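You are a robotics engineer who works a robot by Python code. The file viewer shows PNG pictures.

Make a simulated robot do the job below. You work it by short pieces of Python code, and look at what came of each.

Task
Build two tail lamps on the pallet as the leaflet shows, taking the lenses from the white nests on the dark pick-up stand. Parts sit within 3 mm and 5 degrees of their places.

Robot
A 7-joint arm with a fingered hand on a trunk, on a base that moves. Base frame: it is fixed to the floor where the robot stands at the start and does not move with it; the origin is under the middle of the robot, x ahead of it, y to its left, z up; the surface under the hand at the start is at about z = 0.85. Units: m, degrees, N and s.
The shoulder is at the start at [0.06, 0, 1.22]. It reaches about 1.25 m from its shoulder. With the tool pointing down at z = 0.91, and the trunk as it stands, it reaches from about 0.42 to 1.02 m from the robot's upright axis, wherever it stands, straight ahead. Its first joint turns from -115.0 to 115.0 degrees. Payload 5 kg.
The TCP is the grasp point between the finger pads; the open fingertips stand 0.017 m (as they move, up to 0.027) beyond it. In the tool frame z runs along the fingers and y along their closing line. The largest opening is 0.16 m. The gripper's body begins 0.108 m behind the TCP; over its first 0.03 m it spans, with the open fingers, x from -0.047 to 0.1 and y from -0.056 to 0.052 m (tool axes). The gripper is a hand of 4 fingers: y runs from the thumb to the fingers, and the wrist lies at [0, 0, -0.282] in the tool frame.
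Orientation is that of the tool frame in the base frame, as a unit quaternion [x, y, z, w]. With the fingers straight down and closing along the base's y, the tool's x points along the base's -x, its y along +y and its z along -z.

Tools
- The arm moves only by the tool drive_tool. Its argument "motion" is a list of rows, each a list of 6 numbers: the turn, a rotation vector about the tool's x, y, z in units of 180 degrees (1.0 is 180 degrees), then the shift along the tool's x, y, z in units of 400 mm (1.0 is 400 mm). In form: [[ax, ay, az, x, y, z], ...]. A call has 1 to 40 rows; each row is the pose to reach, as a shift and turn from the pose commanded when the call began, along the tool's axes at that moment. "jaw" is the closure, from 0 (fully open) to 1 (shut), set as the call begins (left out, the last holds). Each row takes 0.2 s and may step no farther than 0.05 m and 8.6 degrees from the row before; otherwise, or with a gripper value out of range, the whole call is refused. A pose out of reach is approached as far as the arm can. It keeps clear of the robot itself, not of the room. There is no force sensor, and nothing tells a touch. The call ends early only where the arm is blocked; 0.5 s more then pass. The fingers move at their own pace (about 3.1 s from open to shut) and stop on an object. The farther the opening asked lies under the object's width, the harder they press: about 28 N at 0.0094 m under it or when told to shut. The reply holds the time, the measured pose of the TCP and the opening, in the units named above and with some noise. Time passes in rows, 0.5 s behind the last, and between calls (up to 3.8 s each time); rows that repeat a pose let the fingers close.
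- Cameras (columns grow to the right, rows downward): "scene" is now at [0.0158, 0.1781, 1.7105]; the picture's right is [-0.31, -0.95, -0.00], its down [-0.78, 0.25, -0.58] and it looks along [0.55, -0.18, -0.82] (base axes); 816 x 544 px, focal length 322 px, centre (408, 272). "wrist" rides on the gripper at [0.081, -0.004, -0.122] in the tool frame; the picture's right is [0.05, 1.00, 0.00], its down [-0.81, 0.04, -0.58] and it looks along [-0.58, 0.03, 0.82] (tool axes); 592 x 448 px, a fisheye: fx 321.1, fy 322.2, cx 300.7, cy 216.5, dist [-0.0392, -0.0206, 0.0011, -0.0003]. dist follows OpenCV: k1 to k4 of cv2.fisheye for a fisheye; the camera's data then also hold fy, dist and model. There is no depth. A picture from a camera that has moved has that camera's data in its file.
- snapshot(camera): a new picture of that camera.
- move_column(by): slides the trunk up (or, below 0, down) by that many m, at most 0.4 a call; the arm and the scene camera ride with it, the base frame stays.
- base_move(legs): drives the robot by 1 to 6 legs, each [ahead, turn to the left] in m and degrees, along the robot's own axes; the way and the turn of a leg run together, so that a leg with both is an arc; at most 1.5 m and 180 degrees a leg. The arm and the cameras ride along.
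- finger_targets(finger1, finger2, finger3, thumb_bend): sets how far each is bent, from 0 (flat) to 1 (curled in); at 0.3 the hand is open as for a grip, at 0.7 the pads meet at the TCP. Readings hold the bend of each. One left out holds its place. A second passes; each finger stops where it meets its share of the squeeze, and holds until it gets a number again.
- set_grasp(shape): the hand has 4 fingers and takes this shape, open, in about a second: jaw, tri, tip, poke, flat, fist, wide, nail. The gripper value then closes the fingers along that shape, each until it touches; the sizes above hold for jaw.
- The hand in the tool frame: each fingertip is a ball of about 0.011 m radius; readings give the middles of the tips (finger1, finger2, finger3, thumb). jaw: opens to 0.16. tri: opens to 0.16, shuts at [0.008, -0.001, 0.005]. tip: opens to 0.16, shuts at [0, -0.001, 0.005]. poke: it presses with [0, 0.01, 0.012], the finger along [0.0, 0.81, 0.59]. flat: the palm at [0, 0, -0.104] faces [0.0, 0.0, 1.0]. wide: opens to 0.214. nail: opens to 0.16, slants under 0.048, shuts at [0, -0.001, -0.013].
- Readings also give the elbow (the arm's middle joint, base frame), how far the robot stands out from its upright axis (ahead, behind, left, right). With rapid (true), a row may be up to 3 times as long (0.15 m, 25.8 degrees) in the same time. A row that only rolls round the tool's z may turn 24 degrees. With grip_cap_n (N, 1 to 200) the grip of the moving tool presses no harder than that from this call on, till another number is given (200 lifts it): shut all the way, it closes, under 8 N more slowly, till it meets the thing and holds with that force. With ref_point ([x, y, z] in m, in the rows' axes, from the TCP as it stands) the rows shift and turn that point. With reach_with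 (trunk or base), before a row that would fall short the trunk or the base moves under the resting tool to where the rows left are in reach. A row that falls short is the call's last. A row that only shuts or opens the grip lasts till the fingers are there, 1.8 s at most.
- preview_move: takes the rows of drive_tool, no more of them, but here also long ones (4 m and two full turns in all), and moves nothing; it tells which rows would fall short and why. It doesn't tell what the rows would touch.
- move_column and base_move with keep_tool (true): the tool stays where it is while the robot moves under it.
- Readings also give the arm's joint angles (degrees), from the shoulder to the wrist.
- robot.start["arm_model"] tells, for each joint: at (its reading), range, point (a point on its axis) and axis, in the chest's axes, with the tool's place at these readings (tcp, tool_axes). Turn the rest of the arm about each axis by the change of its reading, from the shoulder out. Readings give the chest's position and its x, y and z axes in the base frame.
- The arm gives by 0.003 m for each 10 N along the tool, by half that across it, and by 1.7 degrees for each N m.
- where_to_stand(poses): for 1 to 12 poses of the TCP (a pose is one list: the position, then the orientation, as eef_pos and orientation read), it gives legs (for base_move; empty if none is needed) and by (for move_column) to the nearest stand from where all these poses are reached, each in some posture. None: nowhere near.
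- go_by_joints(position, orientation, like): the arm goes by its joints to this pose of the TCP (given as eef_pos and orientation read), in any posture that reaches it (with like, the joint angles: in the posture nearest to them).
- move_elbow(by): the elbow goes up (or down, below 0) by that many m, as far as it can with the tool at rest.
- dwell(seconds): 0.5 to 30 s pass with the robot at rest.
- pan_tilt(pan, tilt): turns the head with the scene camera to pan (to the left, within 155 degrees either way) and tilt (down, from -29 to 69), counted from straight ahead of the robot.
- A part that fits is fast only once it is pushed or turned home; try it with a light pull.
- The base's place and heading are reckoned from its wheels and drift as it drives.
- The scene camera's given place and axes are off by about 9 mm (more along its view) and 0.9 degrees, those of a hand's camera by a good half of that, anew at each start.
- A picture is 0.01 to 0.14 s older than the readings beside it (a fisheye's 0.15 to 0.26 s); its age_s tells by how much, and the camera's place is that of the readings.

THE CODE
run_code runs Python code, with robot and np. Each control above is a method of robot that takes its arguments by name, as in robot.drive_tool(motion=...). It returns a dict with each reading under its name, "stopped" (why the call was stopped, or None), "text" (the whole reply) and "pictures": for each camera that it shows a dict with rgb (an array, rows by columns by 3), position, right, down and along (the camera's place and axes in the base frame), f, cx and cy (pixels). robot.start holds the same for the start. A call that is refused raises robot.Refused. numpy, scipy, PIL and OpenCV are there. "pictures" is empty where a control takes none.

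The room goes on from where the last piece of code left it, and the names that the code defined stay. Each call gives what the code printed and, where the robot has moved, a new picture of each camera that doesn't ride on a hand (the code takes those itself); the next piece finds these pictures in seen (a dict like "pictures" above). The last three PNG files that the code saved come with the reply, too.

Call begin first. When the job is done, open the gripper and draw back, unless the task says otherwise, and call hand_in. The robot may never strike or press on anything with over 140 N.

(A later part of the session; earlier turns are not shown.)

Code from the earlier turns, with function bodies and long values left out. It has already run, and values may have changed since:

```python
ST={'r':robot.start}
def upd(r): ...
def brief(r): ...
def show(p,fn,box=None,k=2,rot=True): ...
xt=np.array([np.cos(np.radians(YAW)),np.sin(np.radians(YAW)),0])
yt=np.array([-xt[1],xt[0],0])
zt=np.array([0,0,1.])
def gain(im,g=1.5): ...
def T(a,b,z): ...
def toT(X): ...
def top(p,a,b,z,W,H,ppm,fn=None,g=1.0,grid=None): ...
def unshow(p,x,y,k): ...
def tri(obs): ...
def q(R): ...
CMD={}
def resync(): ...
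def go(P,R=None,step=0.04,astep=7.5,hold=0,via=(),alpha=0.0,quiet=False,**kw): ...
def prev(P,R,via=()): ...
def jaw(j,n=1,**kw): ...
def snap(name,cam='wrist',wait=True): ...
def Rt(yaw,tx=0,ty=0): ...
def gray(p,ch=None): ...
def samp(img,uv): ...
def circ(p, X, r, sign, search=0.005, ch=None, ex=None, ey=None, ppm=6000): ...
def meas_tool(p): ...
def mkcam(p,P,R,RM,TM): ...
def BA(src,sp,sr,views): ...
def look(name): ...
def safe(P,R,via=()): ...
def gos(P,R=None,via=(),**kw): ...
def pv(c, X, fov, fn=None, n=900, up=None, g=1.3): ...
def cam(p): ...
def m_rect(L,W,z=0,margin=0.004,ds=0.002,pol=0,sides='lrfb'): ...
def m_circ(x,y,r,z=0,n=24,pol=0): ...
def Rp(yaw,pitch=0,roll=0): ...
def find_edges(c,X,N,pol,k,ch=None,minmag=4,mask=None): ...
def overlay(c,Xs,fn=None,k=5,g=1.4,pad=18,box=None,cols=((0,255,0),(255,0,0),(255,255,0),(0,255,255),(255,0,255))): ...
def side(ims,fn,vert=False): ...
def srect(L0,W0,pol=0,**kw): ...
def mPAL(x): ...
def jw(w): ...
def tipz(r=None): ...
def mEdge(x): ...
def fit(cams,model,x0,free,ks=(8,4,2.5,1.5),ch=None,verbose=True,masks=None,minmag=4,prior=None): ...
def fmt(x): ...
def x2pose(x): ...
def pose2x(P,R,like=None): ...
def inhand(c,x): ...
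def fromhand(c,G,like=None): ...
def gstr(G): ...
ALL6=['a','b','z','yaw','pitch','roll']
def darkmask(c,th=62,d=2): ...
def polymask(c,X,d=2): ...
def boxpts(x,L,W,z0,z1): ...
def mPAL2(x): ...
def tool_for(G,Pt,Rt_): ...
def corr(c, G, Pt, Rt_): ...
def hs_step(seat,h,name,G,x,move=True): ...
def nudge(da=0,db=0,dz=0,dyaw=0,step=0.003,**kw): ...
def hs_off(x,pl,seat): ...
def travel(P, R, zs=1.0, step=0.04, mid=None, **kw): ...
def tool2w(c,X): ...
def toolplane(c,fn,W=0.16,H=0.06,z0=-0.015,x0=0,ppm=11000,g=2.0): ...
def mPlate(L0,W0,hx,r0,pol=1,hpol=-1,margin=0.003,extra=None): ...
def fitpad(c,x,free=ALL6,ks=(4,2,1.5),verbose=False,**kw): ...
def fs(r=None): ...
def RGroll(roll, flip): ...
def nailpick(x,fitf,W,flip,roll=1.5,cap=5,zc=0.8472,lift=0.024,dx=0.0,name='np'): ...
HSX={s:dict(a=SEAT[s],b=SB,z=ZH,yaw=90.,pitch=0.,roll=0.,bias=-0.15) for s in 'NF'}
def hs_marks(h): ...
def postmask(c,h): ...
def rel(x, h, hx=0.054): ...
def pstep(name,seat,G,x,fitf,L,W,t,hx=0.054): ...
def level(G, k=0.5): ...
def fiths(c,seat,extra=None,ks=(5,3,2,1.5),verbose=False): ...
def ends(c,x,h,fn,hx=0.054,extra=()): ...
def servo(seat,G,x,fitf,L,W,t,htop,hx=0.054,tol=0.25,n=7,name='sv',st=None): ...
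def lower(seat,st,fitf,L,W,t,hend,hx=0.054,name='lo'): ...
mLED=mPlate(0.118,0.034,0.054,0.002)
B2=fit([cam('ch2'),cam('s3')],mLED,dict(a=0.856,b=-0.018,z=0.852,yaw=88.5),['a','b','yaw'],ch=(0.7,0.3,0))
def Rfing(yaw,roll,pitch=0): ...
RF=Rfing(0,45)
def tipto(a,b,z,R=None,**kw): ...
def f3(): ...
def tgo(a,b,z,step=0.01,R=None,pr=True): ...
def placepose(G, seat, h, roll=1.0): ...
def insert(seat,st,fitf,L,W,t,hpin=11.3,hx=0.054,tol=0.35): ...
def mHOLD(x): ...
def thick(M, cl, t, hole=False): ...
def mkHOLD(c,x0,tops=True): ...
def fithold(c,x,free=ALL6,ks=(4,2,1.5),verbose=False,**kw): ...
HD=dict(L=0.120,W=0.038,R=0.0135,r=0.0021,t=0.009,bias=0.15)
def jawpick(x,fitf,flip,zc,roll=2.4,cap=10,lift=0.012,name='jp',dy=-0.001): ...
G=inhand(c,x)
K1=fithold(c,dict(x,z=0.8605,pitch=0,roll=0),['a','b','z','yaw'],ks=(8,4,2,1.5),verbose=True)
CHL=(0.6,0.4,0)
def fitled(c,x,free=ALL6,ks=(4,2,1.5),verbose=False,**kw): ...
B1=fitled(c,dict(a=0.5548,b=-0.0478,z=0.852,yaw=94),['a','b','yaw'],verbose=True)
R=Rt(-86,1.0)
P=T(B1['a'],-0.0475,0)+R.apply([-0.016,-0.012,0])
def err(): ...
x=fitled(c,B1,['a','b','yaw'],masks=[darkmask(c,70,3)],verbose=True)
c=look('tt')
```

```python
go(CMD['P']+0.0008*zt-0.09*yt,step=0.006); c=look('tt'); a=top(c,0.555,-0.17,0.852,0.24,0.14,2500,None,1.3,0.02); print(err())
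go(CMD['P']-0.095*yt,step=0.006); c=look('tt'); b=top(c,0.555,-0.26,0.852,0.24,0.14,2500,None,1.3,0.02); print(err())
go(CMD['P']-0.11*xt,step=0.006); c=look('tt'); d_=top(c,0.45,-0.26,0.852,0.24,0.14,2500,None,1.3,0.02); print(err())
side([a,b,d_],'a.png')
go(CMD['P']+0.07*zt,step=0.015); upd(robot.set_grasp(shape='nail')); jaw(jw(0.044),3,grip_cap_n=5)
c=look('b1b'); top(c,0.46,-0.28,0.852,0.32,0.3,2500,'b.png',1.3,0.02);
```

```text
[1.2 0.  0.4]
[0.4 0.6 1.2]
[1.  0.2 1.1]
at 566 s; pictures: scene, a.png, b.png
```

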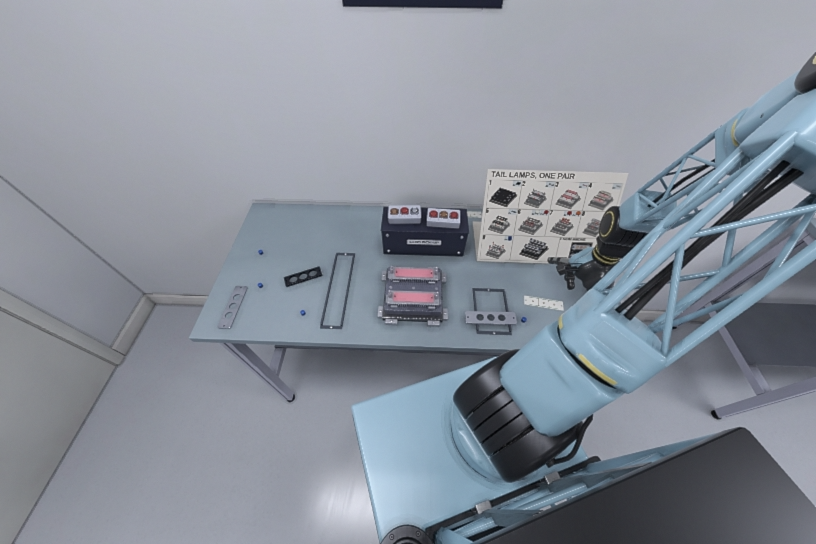

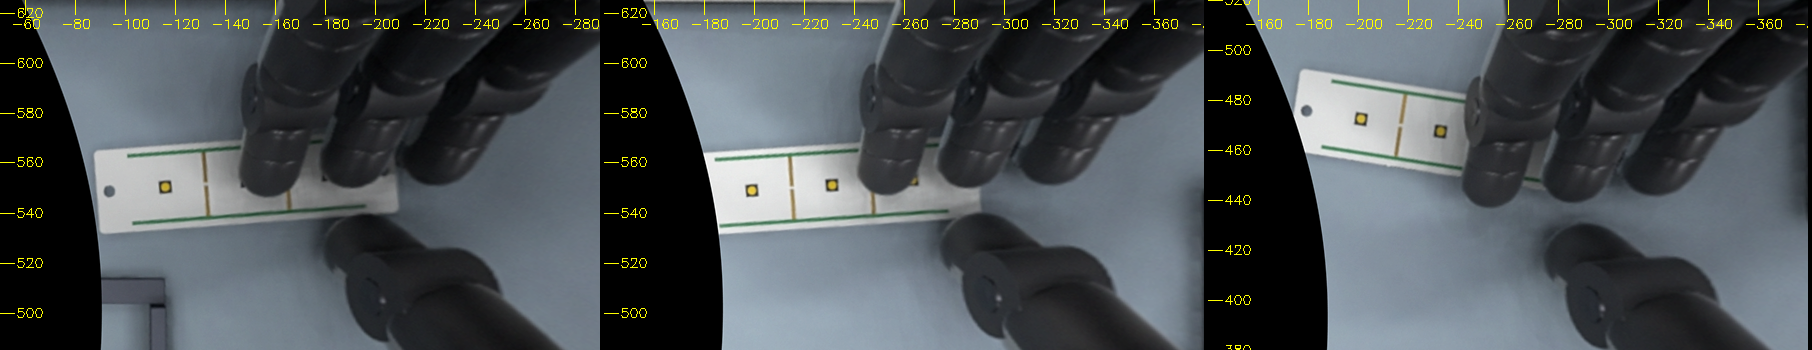

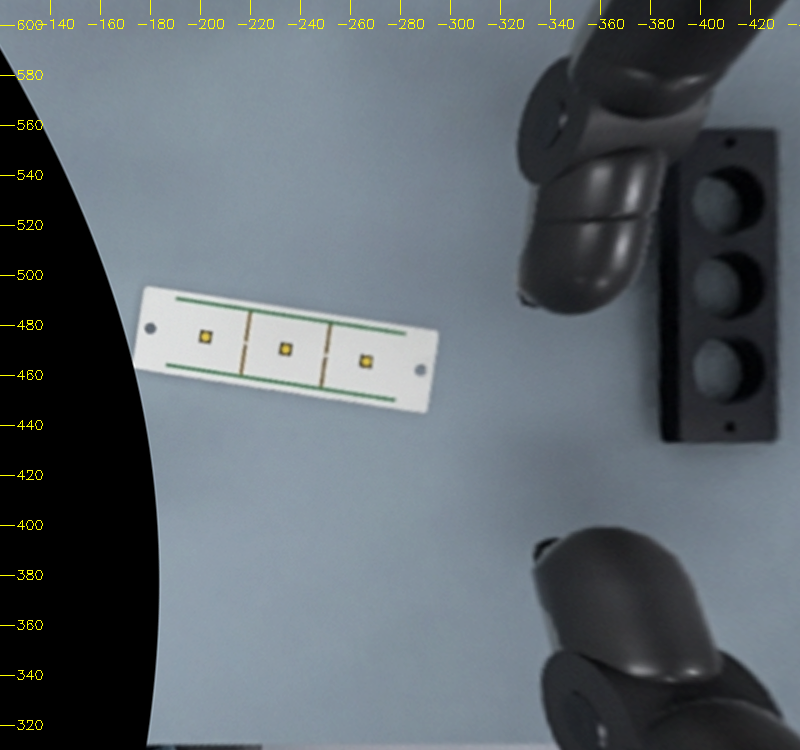

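```python
def mLED2(x): return np.vstack([mLED(x)])
x=fitled(c,dict(a=0.470,b=-0.234,z=0.852,yaw=81.2,bias=0.1),['a','b','yaw'],ks=(8,4,2,1.5),verbose=True)
P,R=corr(c,(np.array([0,-0.0007,0]),RGroll(1.5,1)),*x2pose(x)); P[2]=0.92; gos(P,R); P[2]=0.885; go(P.copy())
c=look('b1c'); x=fitled(c,dict(x,L=0.118,W=0.034,r=0.002),['a','b','z','yaw','L','W','r'],verbose=True)
c,x,G=nailpick(x,fitled,0.034,1,cap=2.5)
overlay(c,x['_X'],'a.png',k=2,box=(0,0,592,448),g=1.1);
```

```text
pitch=0.00 roll=0.00 bias=0.10 a=470.35 b=-234.90 z=852.00 yaw=81.24 | inl 103/204 rms 0.21
pitch=0.00 roll=0.00 bias=0.10 a=468.07 b=-232.35 z=853.49 yaw=81.18 L=117.65 W=24.90 r=2.24 | inl 184/204 rms 0.13
down inhand [-0.36 -0.21 -4.44] ypr [-1.799e+02  9.000e-02  1.160e+00] 0.8479
t 572.9 w 0.0383 [0.02, 0.65, 0.01, 0.5] yz [(122.7, -12.5), (29.2, -12.9), (124.8, -15.2), (-31.7, -13.4)]
t 574.8 w 0.0244 [0.09, 0.7, 0.09, 0.52] yz [(116.0, -8.5), (21.5, -11.8), (115.8, -8.1), (-26.9, -15.9)]
pitch=-0.50 roll=0.39 bias=0.10 a=466.37 b=-231.86 z=853.25 yaw=81.27 L=117.65 W=24.90 r=2.24 | inl 183/204 rms 0.18
shut inhand [ 0.05 -2.32 -5.43] ypr [-179.92   -0.53    1.95]
t 575.3 w 0.0241 [0.1, 0.7, 0.1, 0.52] yz [(115.1, -7.4), (21.5, -11.8), (114.9, -6.9), (-26.8, -14.3)]
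pitch=-0.41 roll=-1.49 bias=0.10 a=466.53 b=-231.55 z=876.48 yaw=81.27 L=117.65 W=24.90 r=2.24 | inl 183/204 rms 0.22
up inhand [ 0.14 -2.44 -5.08] ypr [-1.7992e+02 -3.3000e-01 -1.7000e-01]
t 576.7 w 0.024 [0.12, 0.7, 0.12, 0.52] yz [(114.3, -6.6), (21.5, -11.8), (113.3, -5.2), (-26.8, -14.3)]
at 577 s; pictures: scene, a.png
```

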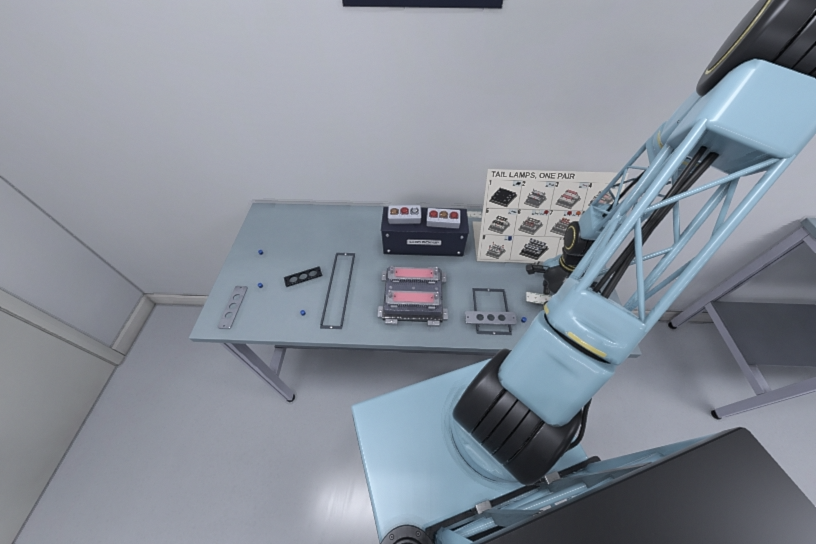

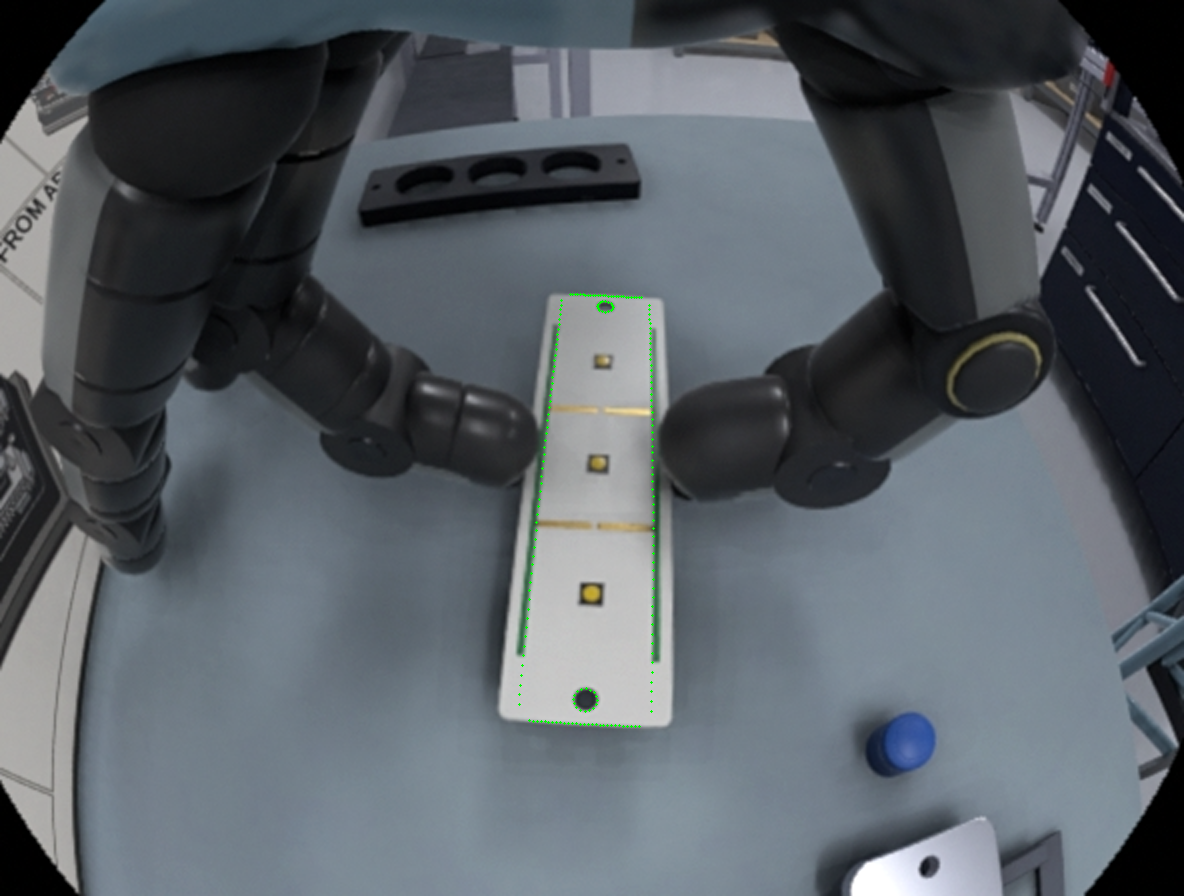

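```python
def mLED(x):
    out=[m_rect(0.118,0.034,pol=1,margin=0.003)]
    out.append(m_rect(0.09,2*x.get('gi',0.0125),pol=1,margin=0.002,sides='lr')); out.append(m_rect(0.09,2*x.get('go',0.014),pol=-1,margin=0.002,sides='lr'))
    out+=[m_circ(s*0.054,0,x.get('r',0.0022),0,24,-1) for s in(1,-1)]
    return np.vstack(out)
x={k:v for k,v in x.items() if k not in('L','W')}; x.update(gi=0.0125,go=0.014,r=0.0022)
x=fitled(c,x,ALL6+['gi','go','r','bias'],ks=(2,1.5,1.5),verbose=True); G=inhand(c,x); print(gstr(G)); LD={k:x[k] for k in('gi','go','r','bias')}
def fitled(c,x,free=ALL6,ks=(4,2,1.5),verbose=False,**kw): return fit([c],mLED,dict(x,**LD),free,ch=CHL,ks=[min(k,8) for k in ks],verbose=verbose,**kw)
P,R=placepose(G,'F',0.022,1.5)
travel(P,R,1.02,step=0.03,mid=[(T(0.47,-0.05,1.02),Rt(-20)),(T(0.49,0.15,1.02),Rt(80))])
st=pstep('b1h','F',G,x,fitled,0.118,0.034,0.002); c,G,x,h,d=st
overlay(c,[x['_X'],h['_X'],hs_marks(h)],'a.png',k=4,g=1.1); fs(); brief(ST['r'])
```

```text
pitch=0.83 roll=-0.74 bias=-0.96 a=466.52 b=-231.74 z=875.50 yaw=81.24 r=1.49 gi=13.05 go=13.55 | inl 352/396 rms 0.24
inhand [-0.05 -2.44 -4.11] ypr [-179.92    0.91    0.59]
+b [-1.07  0.46 23.25] -b [-1.64  0.46 23.08] roll -1.3 inhand [ 0.01 -2.44 -4.18] ypr [-1.7987e+02  9.6000e-01  5.0000e-02] 324 90 w 0.024 hs [525.  174.2 912.1  90.2]
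t 584.7 w 0.024 [0.12, 0.7, 0.12, 0.52] yz [(113.4, -5.5), (21.5, -11.8), (113.3, -5.2), (-26.8, -14.3)]
t 584.7 pos [0.5494, -0.0179, 0.9314] q [-0.569, 0.822, 0.006, -0.013] w 0.024 stop None J [49.4, 48.7, 58.3, 128.4, -65.4, 45.2, -103.6]
at 585 s; pictures: scene, a.png
```

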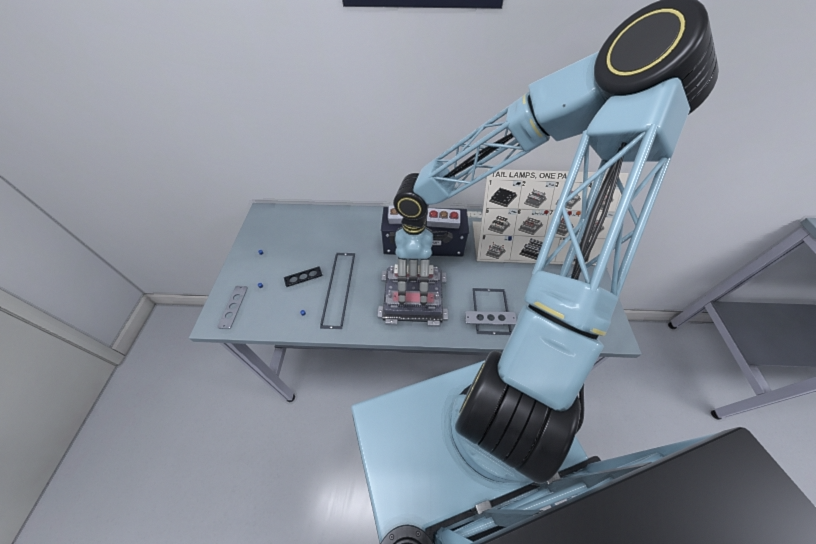

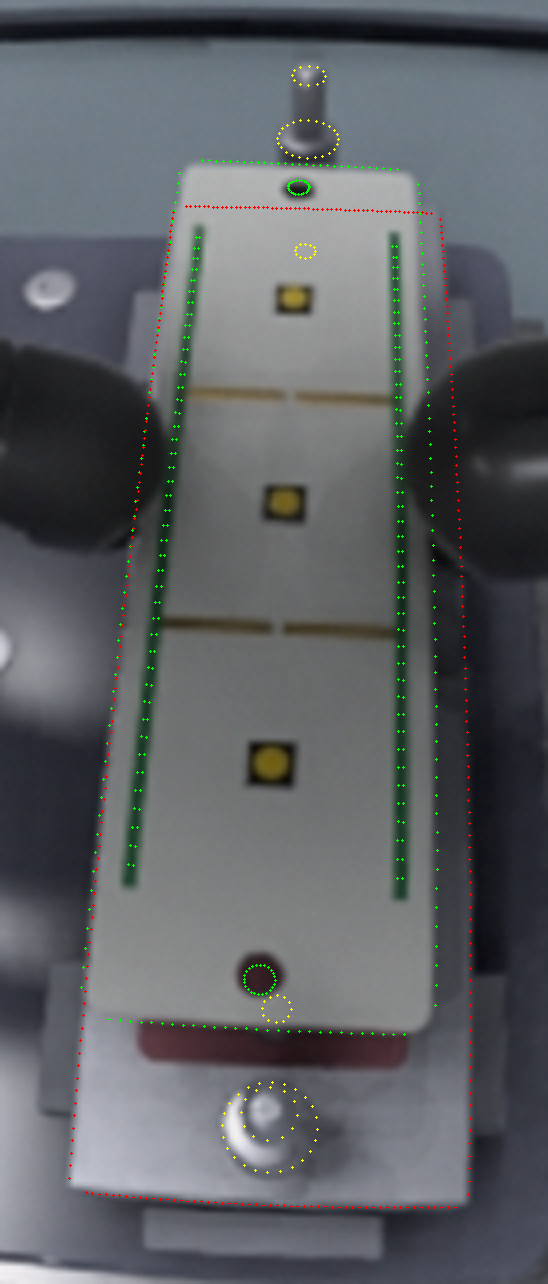

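```python
def mLED(x):
    M=m_rect(0.118,0.034,pol=1,margin=0.003); M[:,0]*=x['L']/0.118; M[:,1]*=x['W']/0.034; out=[M]
    for k,pol in(('gi',1),('go',-1)):
        M=m_rect(0.09,2,pol=pol,margin=0.002,sides='lr'); M[:,1]*=x[k]; out.append(M)
    out+=[m_circ(s*0.054,0,x['r'],0,32,-1) for s in(1,-1)]
    return np.vstack(out)
cc=cam('b1c')
xx=fit([cc],mLED,dict(a=0.46807,b=-0.23235,z=0.8535,yaw=81.18,L=0.118,W=0.033,gi=0.0125,go=0.014,r=0.0022,bias=0),['a','b','z','yaw','L','W','gi','go','r'],ch=CHL,ks=(2,1.5,1.5))
LD={k:xx[k] for k in('L','W','gi','go','r','bias')}
cc=cam('npl'); xx=fitled(cc,fromhand(cc,G,x),verbose=True); print(gstr(inhand(cc,xx)))
x=fitled(c,x,verbose=True); G=inhand(c,x); print(gstr(G))
ends(c,x,h,'a.png')
```

```text
pitch=0.00 roll=0.00 bias=0.00 a=468.04 b=-232.36 z=853.48 yaw=81.20 L=117.78 W=32.85 gi=12.50 go=13.97 r=2.19 | inl 412/412 rms 0.18
pitch=-0.20 roll=-0.90 bias=0.00 a=466.50 b=-231.73 z=876.11 yaw=81.26 r=2.19 gi=12.50 go=13.97 L=117.78 W=32.85 | inl 381/412 rms 0.22
inhand [-0.04 -2.45 -4.72] ypr [-1.7992e+02 -1.2000e-01  4.2000e-01]
pitch=-0.95 roll=-1.28 bias=0.00 a=523.64 b=174.69 z=935.73 yaw=-90.07 r=2.19 gi=12.50 go=13.97 L=117.78 W=32.85 | inl 358/412 rms 0.25
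inhand [-0.03 -2.46 -4.66] ypr [-1.7988e+02 -8.0000e-02  3.0000e-02]
at 585 s; pictures: a.png
```

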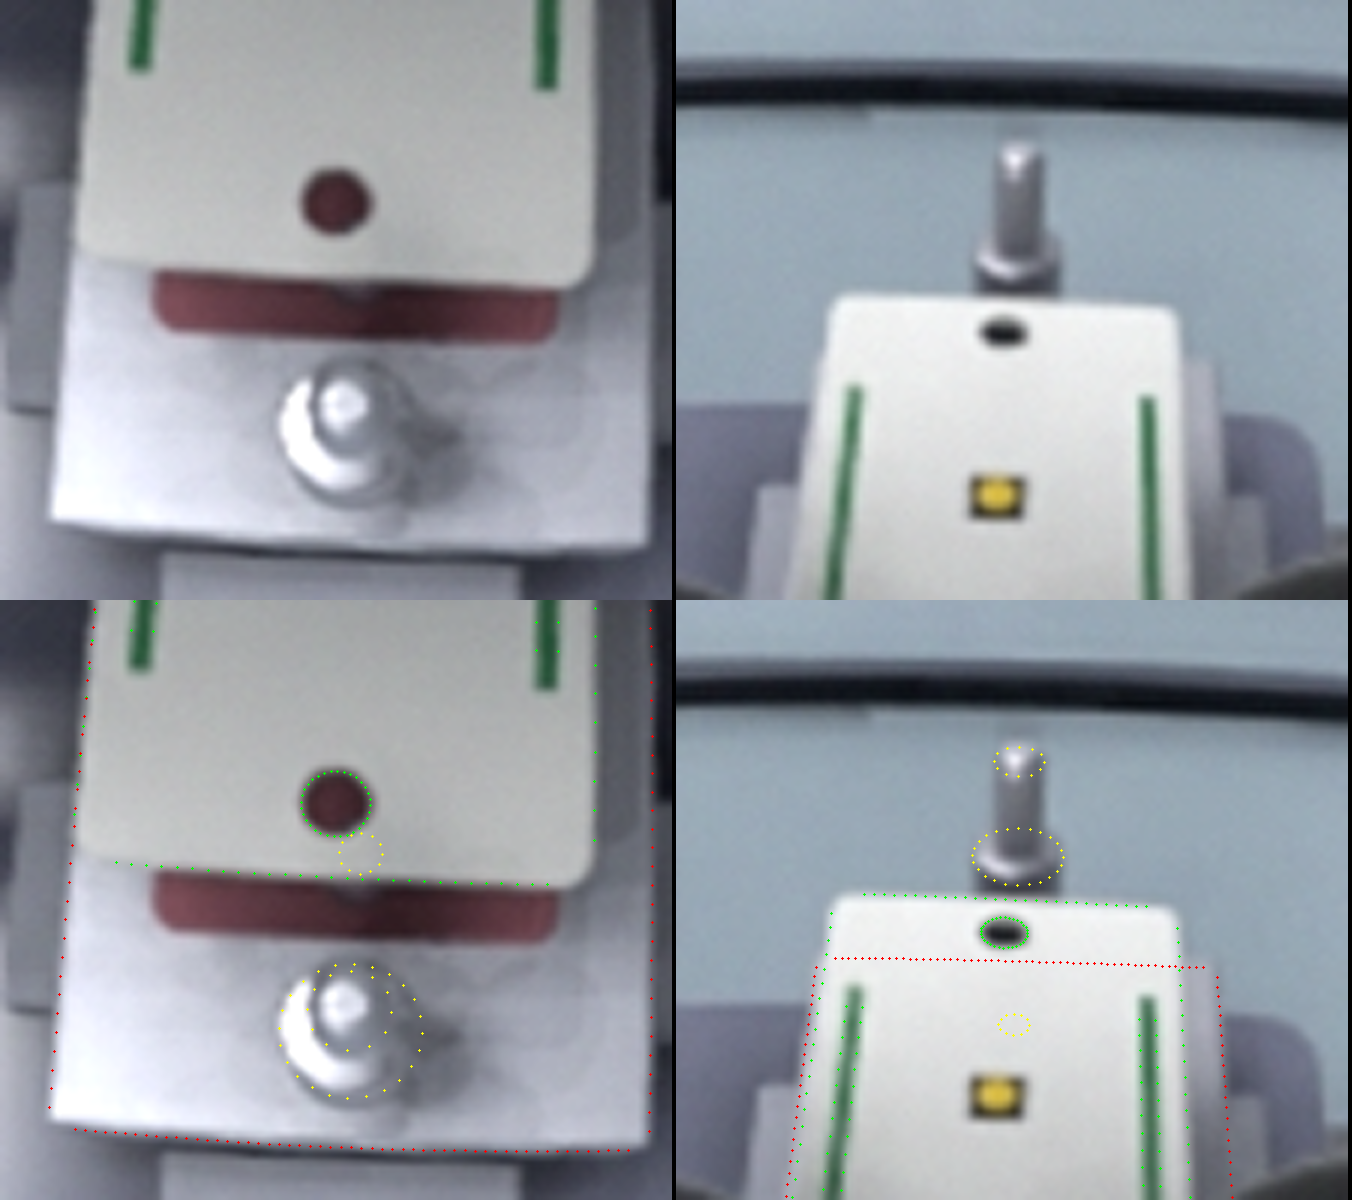

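```python
def mkHS(c,h):
    M=m_rect(0.15,0.044,pol=1,margin=0.0015,ds=0.0015); M=M[~((np.abs(M[:,3])>0.5)&(np.abs(M[:,1])<0.007))]
    P,R=x2pose(h); cl=R.inv().apply(c['position']-P); s=-np.sign(cl[0]); out=[M]
    if abs(cl[1])<0.02:
        for t in(1,-1):
            out.append(np.array([[s*0.068,t*0.0023,z,0,t,0,-1] for z in np.arange(0.025,0.031,0.0005)]+[[s*0.068,t*0.0042,z,0,t,0,-1] for z in np.arange(0.010,0.018,0.0007)]))
    M=np.vstack(out); return lambda x:M
def fiths(c,seat,extra=None,ks=(5,3,2,1.5),verbose=False):
    h=dict(HSX[seat]); mk=darkmask(c,35,3)
    if extra is not None: mk|=extra
    return fit([c],mkHS(c,h),h,['a','b','z','yaw'],ks=ks,masks=[mk],verbose=verbose,minmag=2.0,prior=dict(z=(h['z'],0.0004),yaw=(h['yaw'],0.15)))
def insert(seat,st,fitf,L,W,t,hpin=11.0,hx=0.054,drop=3.5,gains=(0.8,0.6,0.45,0.35),tol=0.4):
    htop=hpin+t*1000+1.3
    for i,g in enumerate(gains):
        c,G,x,h,d=st; m=d.mean(0); dy=np.degrees((d[0,0]-d[1,0])/(2000*hx))
        if i>0 and np.abs(d[:,0]).max()<tol and abs(m[1])<tol and abs(m[2]-htop)<1.0: break
        nudge(-g*m[0],-g*m[1],0.85*(htop-m[2]),g*dy if abs(dy)>0.1 else 0); st=pstep('sv',seat,G,x,fitf,L,W,t,hx)
    c,G,x,h,d=st; m=d.mean(0)
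    nudge(-0.35*m[0],-0.35*m[1],htop-drop-m[2]); return pstep('ins',seat,G,x,fitf,L,W,t,hx)
P,R=placepose(G,'F',0.019,1.5); go(P,R)
st=pstep('b1h','F',G,x,fitled,0.118,0.033,0.002)
st=insert('F',st,fitled,0.118,0.033,0.002); c,G,x,h,d=st
ends(c,x,h,'a.png')
```

```text
+b [-0.25  0.61 19.27] -b [-0.82  0.6  19.1 ] roll -1.1 inhand [ 0.01 -2.47 -4.63] ypr [-1.799e+02 -4.000e-02  2.000e-01] 372 159 w 0.024 hs [524.9 174.2 912.7  90.2]
+b [ 0.68 -0.56 15.2 ] -b [ 1.05 -0.56 15.06] roll -1.0 inhand [ 0.01 -2.46 -4.61] ypr [-1.7991e+02 -4.0000e-02  3.9000e-01] 377 170 w 0.024 hs [524.2 174.4 912.9  90.1]
+b [-0.37 -0.57 14.82] -b [ 0.06 -0.57 14.75] roll -1.1 inhand [-0.05 -2.48 -4.55] ypr [-179.89   -0.      0.21] 377 172 w 0.024 hs [524.5 174.9 912.2  90.2]
+b [-0.13 -0.56 14.  ] -b [ 0.27 -0.56 13.86] roll -1.4 inhand [-0.03 -2.48 -4.6 ] ypr [-1.7989e+02 -3.0000e-02  2.0000e-02] 374 179 w 0.024 hs [524.7 174.5 912.8  90.2]
+b [ 0.37  0.37 14.77] -b [-0.17  0.37 14.58] roll -1.1 inhand [ 0.   -2.47 -4.57] ypr [-1.7989e+02  1.0000e-02  2.8000e-01] 376 172 w 0.024 hs [524.3 174.8 912.2  90.2]
+b [0.17 0.02 9.82] -b [-0.14  0.02 10.04] roll -1.2 inhand [-0.03 -2.48 -4.76] ypr [-1.7978e+02 -1.7000e-01  1.0000e-01] 359 212 w 0.024 hs [525.  174.8 912.5  90.2]
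at 591 s; pictures: scene, a.png
```

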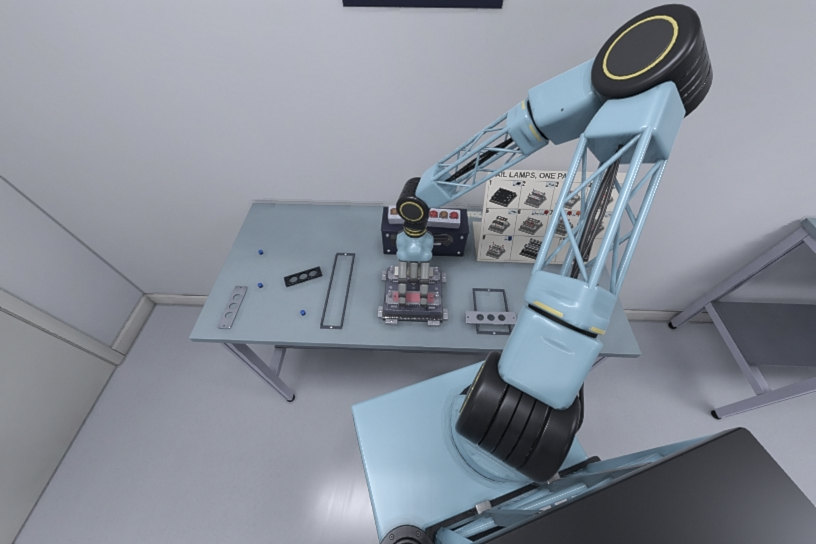

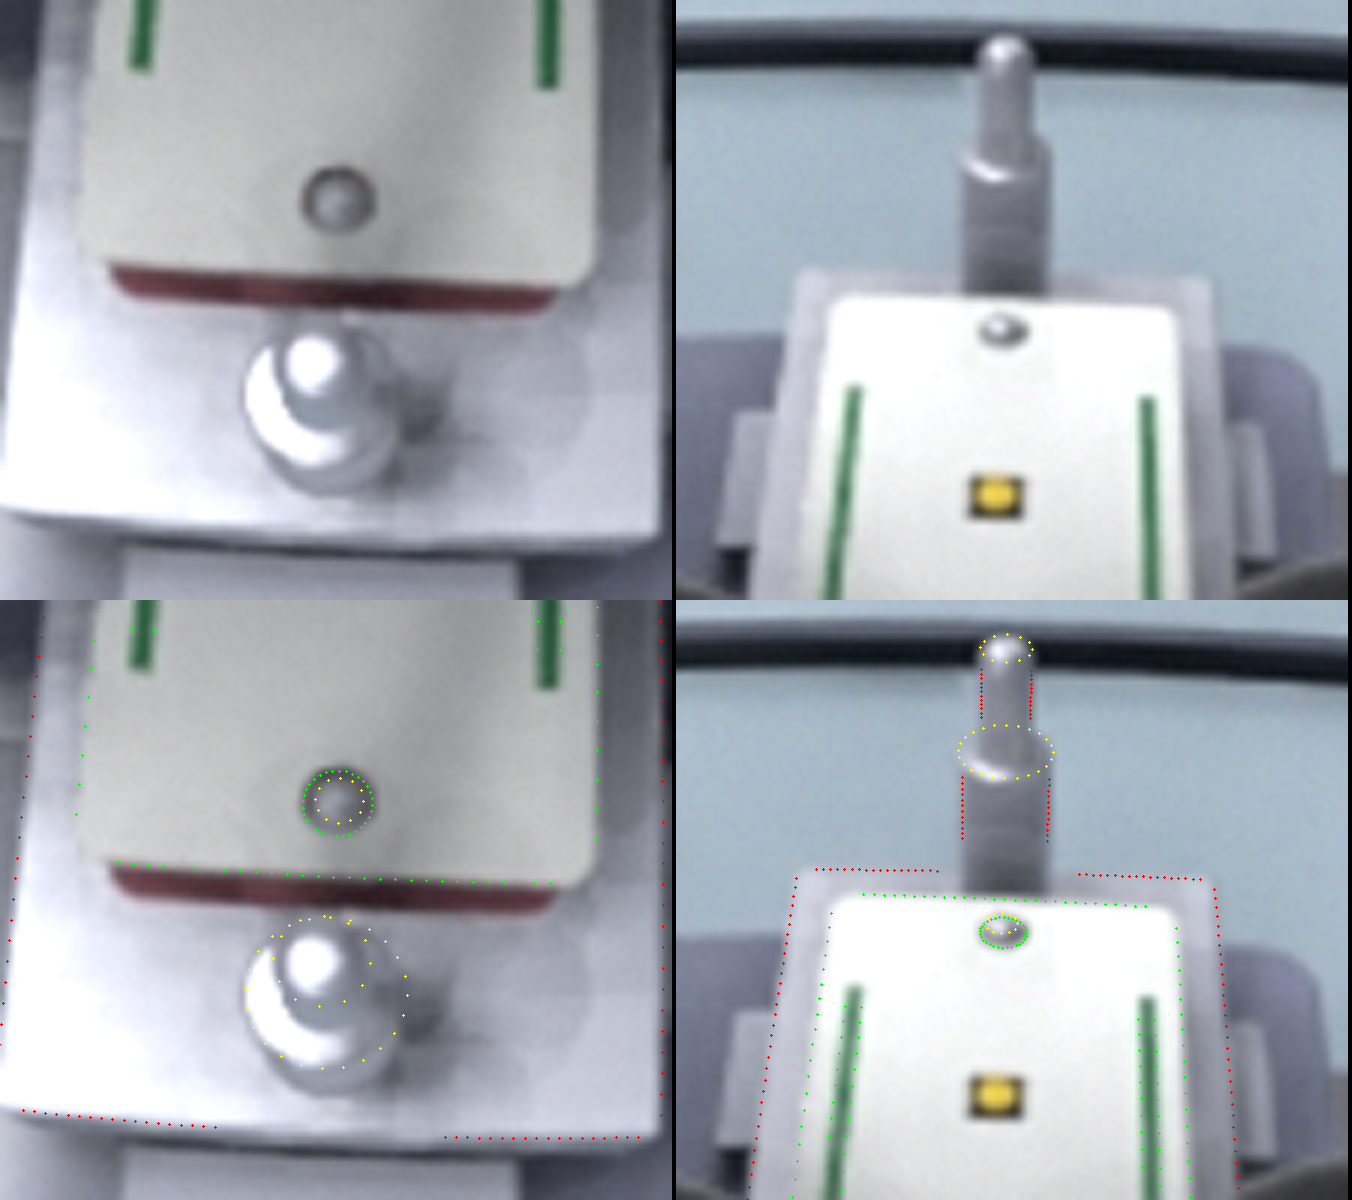

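```python
c,G,x,h,d=lower('F',st,fitled,0.118,0.033,0.002,3.8); fs()
jaw(jw(0.037),3); fs()
c=look('tt'); x=fitled(c,x,['a','b','z','yaw','pitch']); h=fiths(c,'F',polymask(c,boxpts(x,.118,.033,0,-.002))); print(rel(x,h).round(2).tolist())
go(CMD['P']+0.02*zt,step=0.006); go(CMD['P']+0.04*zt)
c=look('b1done'); show(gain(c['rgb'],1.2),'a.png',box=(200,0,400,300),k=4)
travel(T(0.68,0.46,1.07),Rt(0),1.07,mid=[(T(0.52,0.3,1.07),Rt(40))])
upd(robot.set_grasp(shape='tri')); jaw(0.8,3,grip_cap_n=10); fs()
tipto(0.80,0.47,0.98,RF); tgo(0.83,0.45,0.89,0.03); e=tgo(0.853,0.44,0.876); assert abs(e[0])<3
for b in (0.30,0.16,0.09):
    e=tgo(0.853,b,0.876,0.015); assert np.abs(e).max()<3.5
c=look('d'); show(gain(c['rgb'],1.4),'b.png',k=2)
x=fitled(c,dict(B2,z=0.8525),['a','b','yaw'],masks=[darkmask(c,70,3)],verbose=True)
```

```text
+b [ 0.27 -0.06  6.92] -b [ 0.03 -0.06  6.97] roll -1.2 inhand [-0.01 -2.48 -4.74] ypr [-1.7979e+02 -1.2000e-01  1.3000e-01] 355 207 w 0.024 hs [524.6 174.6 912.8  90.1]
+b [ 0.32 -0.04  4.06] -b [ 0.04 -0.04  3.99] roll -1.3 inhand [-0.08 -2.48 -4.68] ypr [-1.7979e+02 -1.4000e-01  6.0000e-02] 347 197 w 0.024 hs [524.4 174.9 912.7  90.1]
t 593.3 w 0.024 [0.12, 0.7, 0.12, 0.52] yz [(113.4, -5.5), (21.5, -11.8), (113.3, -5.2), (-26.8, -14.3)]
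t 595.2 w 0.0363 [0.03, 0.66, 0.02, 0.5] yz [(120.9, -12.5), (29.6, -10.7), (123.6, -12.9), (-31.9, -13.9)]
[[0.2, 0.03, 3.52], [-0.2, 0.04, 3.4]]
t 606.2 w 0.0319 [0.62, 0.62, 0.02, 0.62] yz [(26.6, 7.2), (25.8, 6.6), (123.1, -12.7), (-28.9, 4.6)]
(0.83, 0.45, 0.89) err [-1.9  0.5  0.2] 0.17 tip [828.3 450.3 889.7] 0.02 [-6.3, 72.6, 23.6, 47.0, -55.0, 98.6, -39.5]
(0.853, 0.44, 0.876) err [-0.3  1.  -0. ] 0.31 tip [852.8 440.5 875.2] 0.02 [-6.3, 76.0, 22.6, 41.1, -55.7, 98.8, -42.8]
(0.853, 0.3, 0.876) err [-0.5  0.6  0.2] 0.31 tip [852.6 300.2 875.4] 0.02 [4.7, 65.9, 21.3, 64.0, -57.2, 87.3, -38.9]
(0.853, 0.16, 0.876) err [ 1.  -1.2 -0.9] 0.31 tip [854.1 158.4 874.3] 0.02 [14.4, 60.0, 19.2, 76.5, -60.7, 78.2, -39.7]
(0.853, 0.09, 0.876) err [ 1.1 -1.3  1. ] 0.31 tip [854.2  88.2 876.2] 0.02 [19.1, 58.0, 18.0, 80.4, -62.7, 74.2, -41.1]
pitch=0.00 roll=0.00 bias=0.00 a=855.64 b=-14.89 z=852.50 yaw=88.37 L=117.78 W=32.85 gi=12.50 go=13.97 r=2.19 | inl 41/412 rms 0.11
at 619 s; pictures: scene, a.png, b.png
```

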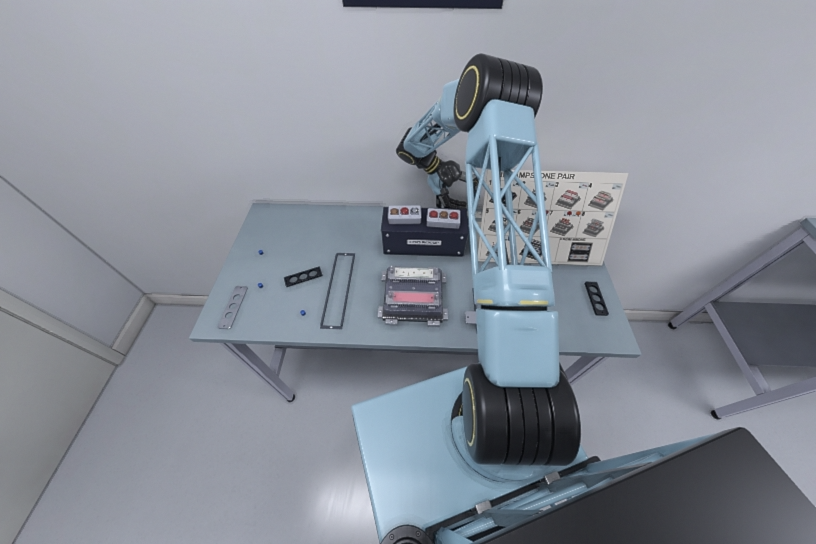

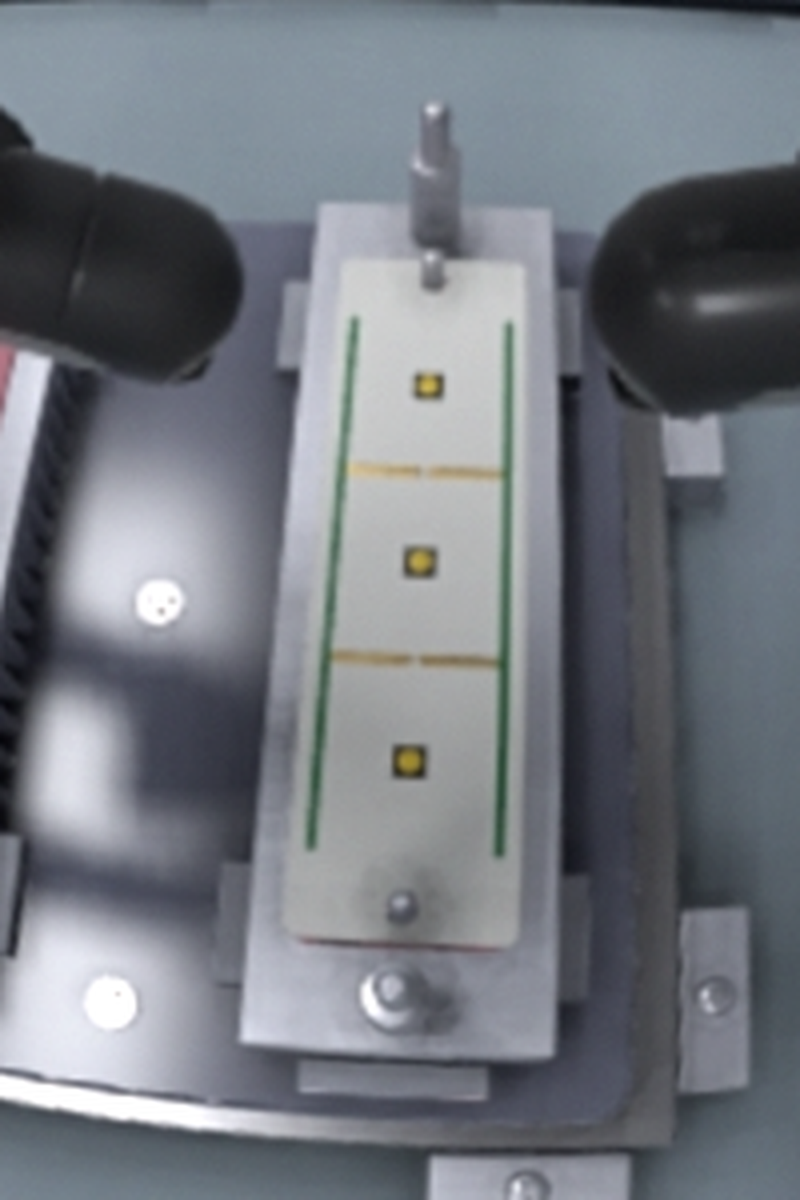

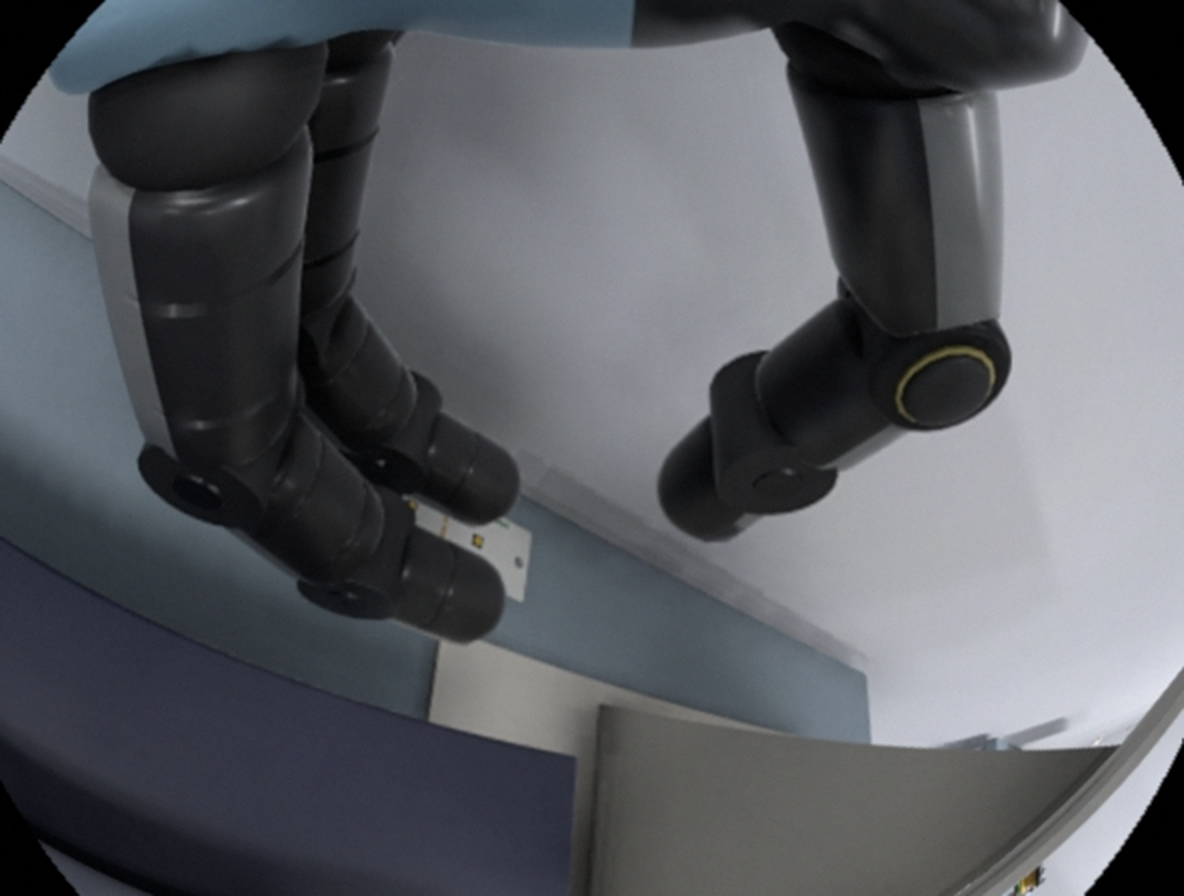

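```python
import inspect
print(CMD, HD)
c=look('g0')
show(c['rgb'],'a.png') if False else None
from PIL import Image
Image.fromarray(c['rgb']).resize((1184,896)).save('a.png')
print(c.keys())
```

```text
{'P': array([ 0.76837093, -0.29497422,  0.95342819]), 'R': Rotation.from_matrix(array([[-0.93728199,  0.24647766, -0.24647766],
                            [ 0.34857205,  0.66275845, -0.66275845],
                            [ 0.        , -0.70710678, -0.70710678]]))} {'L': 0.12, 'W': 0.038, 'R': 0.0135, 'r': 0.0021, 't': 0.009, 'bias': 0.15}
dict_keys(['position', 'right', 'down', 'along', 'f', 'cx', 'cy', 'fy', 'dist', 'model', 'age_s', 'rgb', 'eef_pos', 'orientation', 'fingertips', 'width', 'joint angles', 'cmdP', 'cmdR', 'toolP', 'toolR'])
at 620 s; pictures: scene, a.png
```

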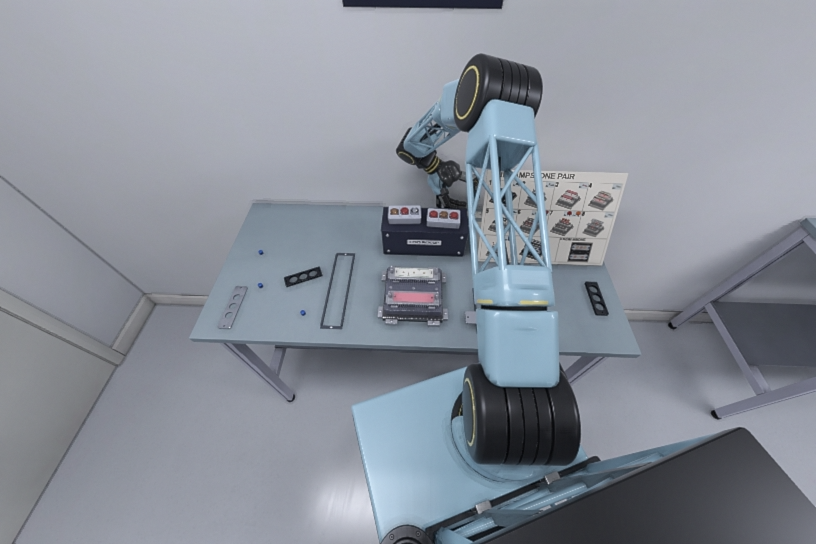

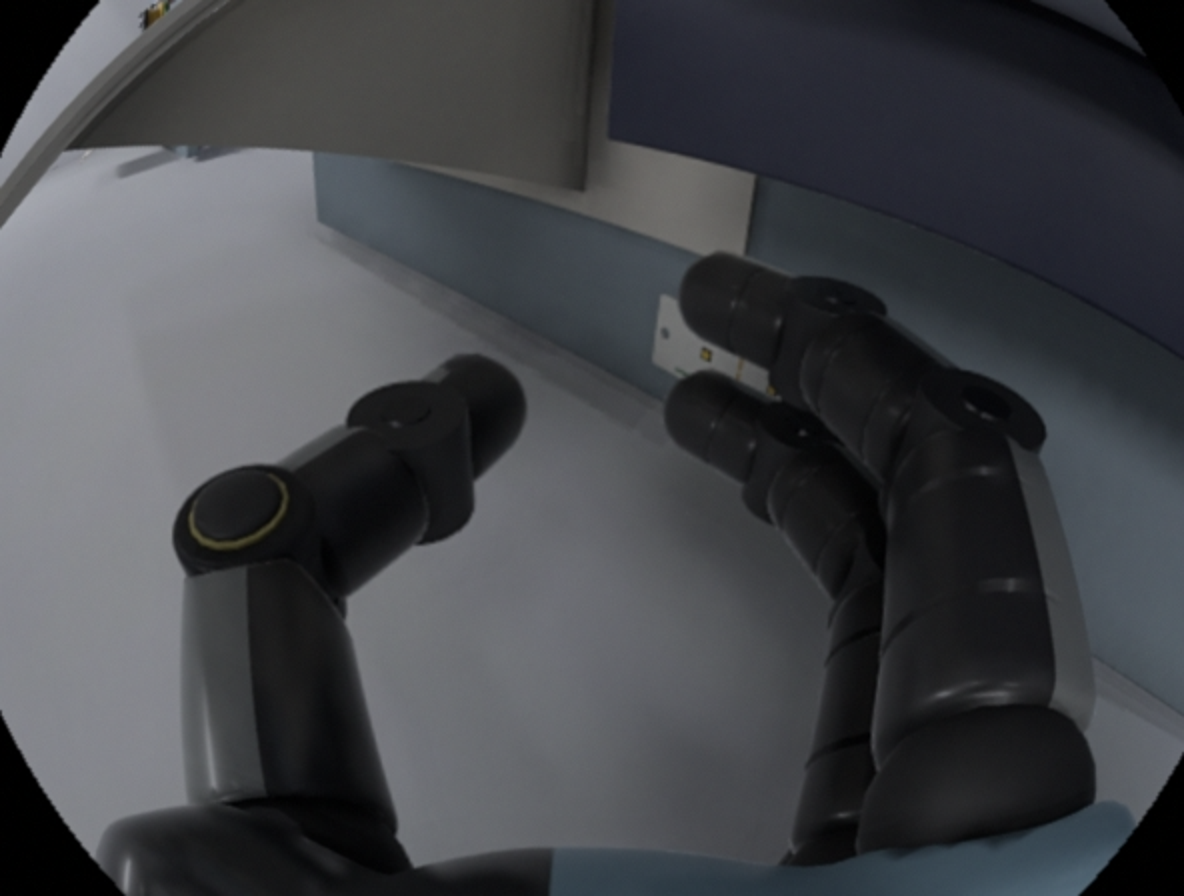

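```python
print(ST['r']['text'])
top(c,0.845,-0.02,0.8516,0.24,0.13,4500,'a.png',g=1.6,grid=0.02)
```

```text
time_s: 619.7
eef_pos: [0.7689, -0.2966, 0.9543]
orientation: [0.163, 0.909, -0.378, -0.07]
width: 0.0322
shape: tri
bend: [0.62, 0.62, 0.02, 0.62]
fingertips: [[0.0301, 0.026, 0.0076], [0.0006, 0.0258, 0.0066], [-0.0304, 0.1246, -0.0147], [0.0006, -0.0289, 0.0046]]
joint angles: [19.1, 58.0, 18.0, 80.4, -62.7, 74.2, -41.1]
elbow: [0.4851, -0.134, 1.4522]
trunk travel left (down, up): [-0.575, 0.415]
robot x, y, heading: [-0.0011, -0.0006, -0.2]
stands out: [0.906, 0.31, 0.35, 0.35]
chest position: [-0.0001, 0.0001, 1.2198]
chest axes: [[1.0, 0.0, -0.0001], [0.0, 1.0, 0.0], [0.0001, 0.0, 1.0]]
head pan, tilt: [-18.1, 54.7]
at 620 s; pictures: a.png
```

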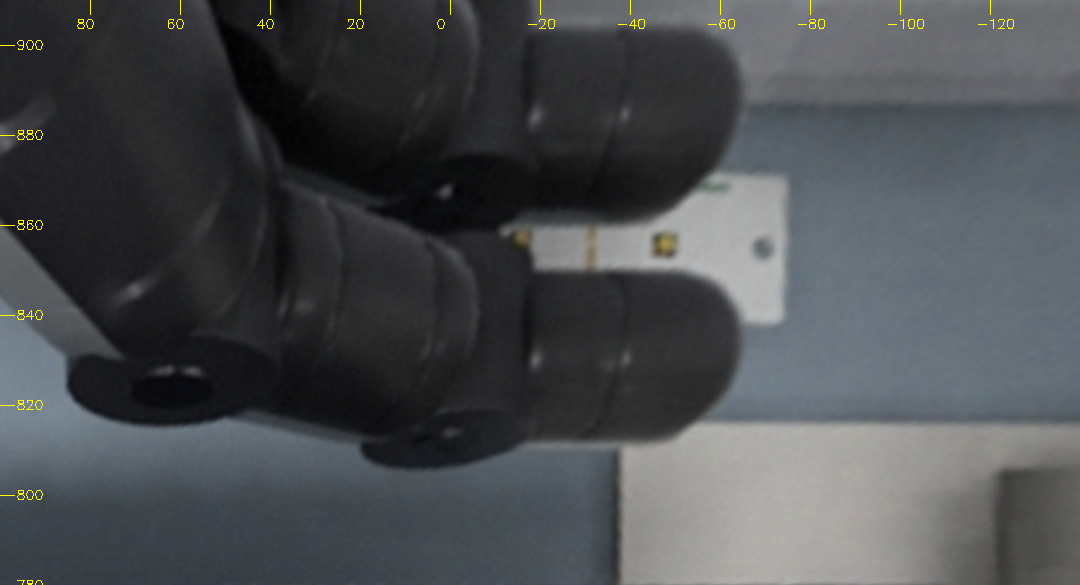

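```python
tgo(0.853,0.06,0.876); tgo(0.853,0.028,0.876)
c=look('g1'); Image.fromarray(gain(c['rgb'],1.5)).resize((1184,896)).save('a.png')
top(c,0.845,-0.02,0.8516,0.24,0.13,4500,'b.png',g=1.6,grid=0.02)
print(toT(c['position']))
```

```text
(0.853, 0.06, 0.876) err [-0.8 -1.5  1.1] 0.31 tip [852.3  58.1 876.3] 0.02 [21.3, 57.2, 17.9, 81.8, -63.9, 72.8, -41.8]
(0.853, 0.028, 0.876) err [ 1.8  0.5 -0.1] 0.28 tip [854.7  28.2 875.2] 0.02 [23.0, 56.8, 16.8, 82.5, -64.5, 70.9, -42.8]
[0.74236205 0.0186479  1.04365858]
at 623 s; pictures: scene, a.png, b.png
```

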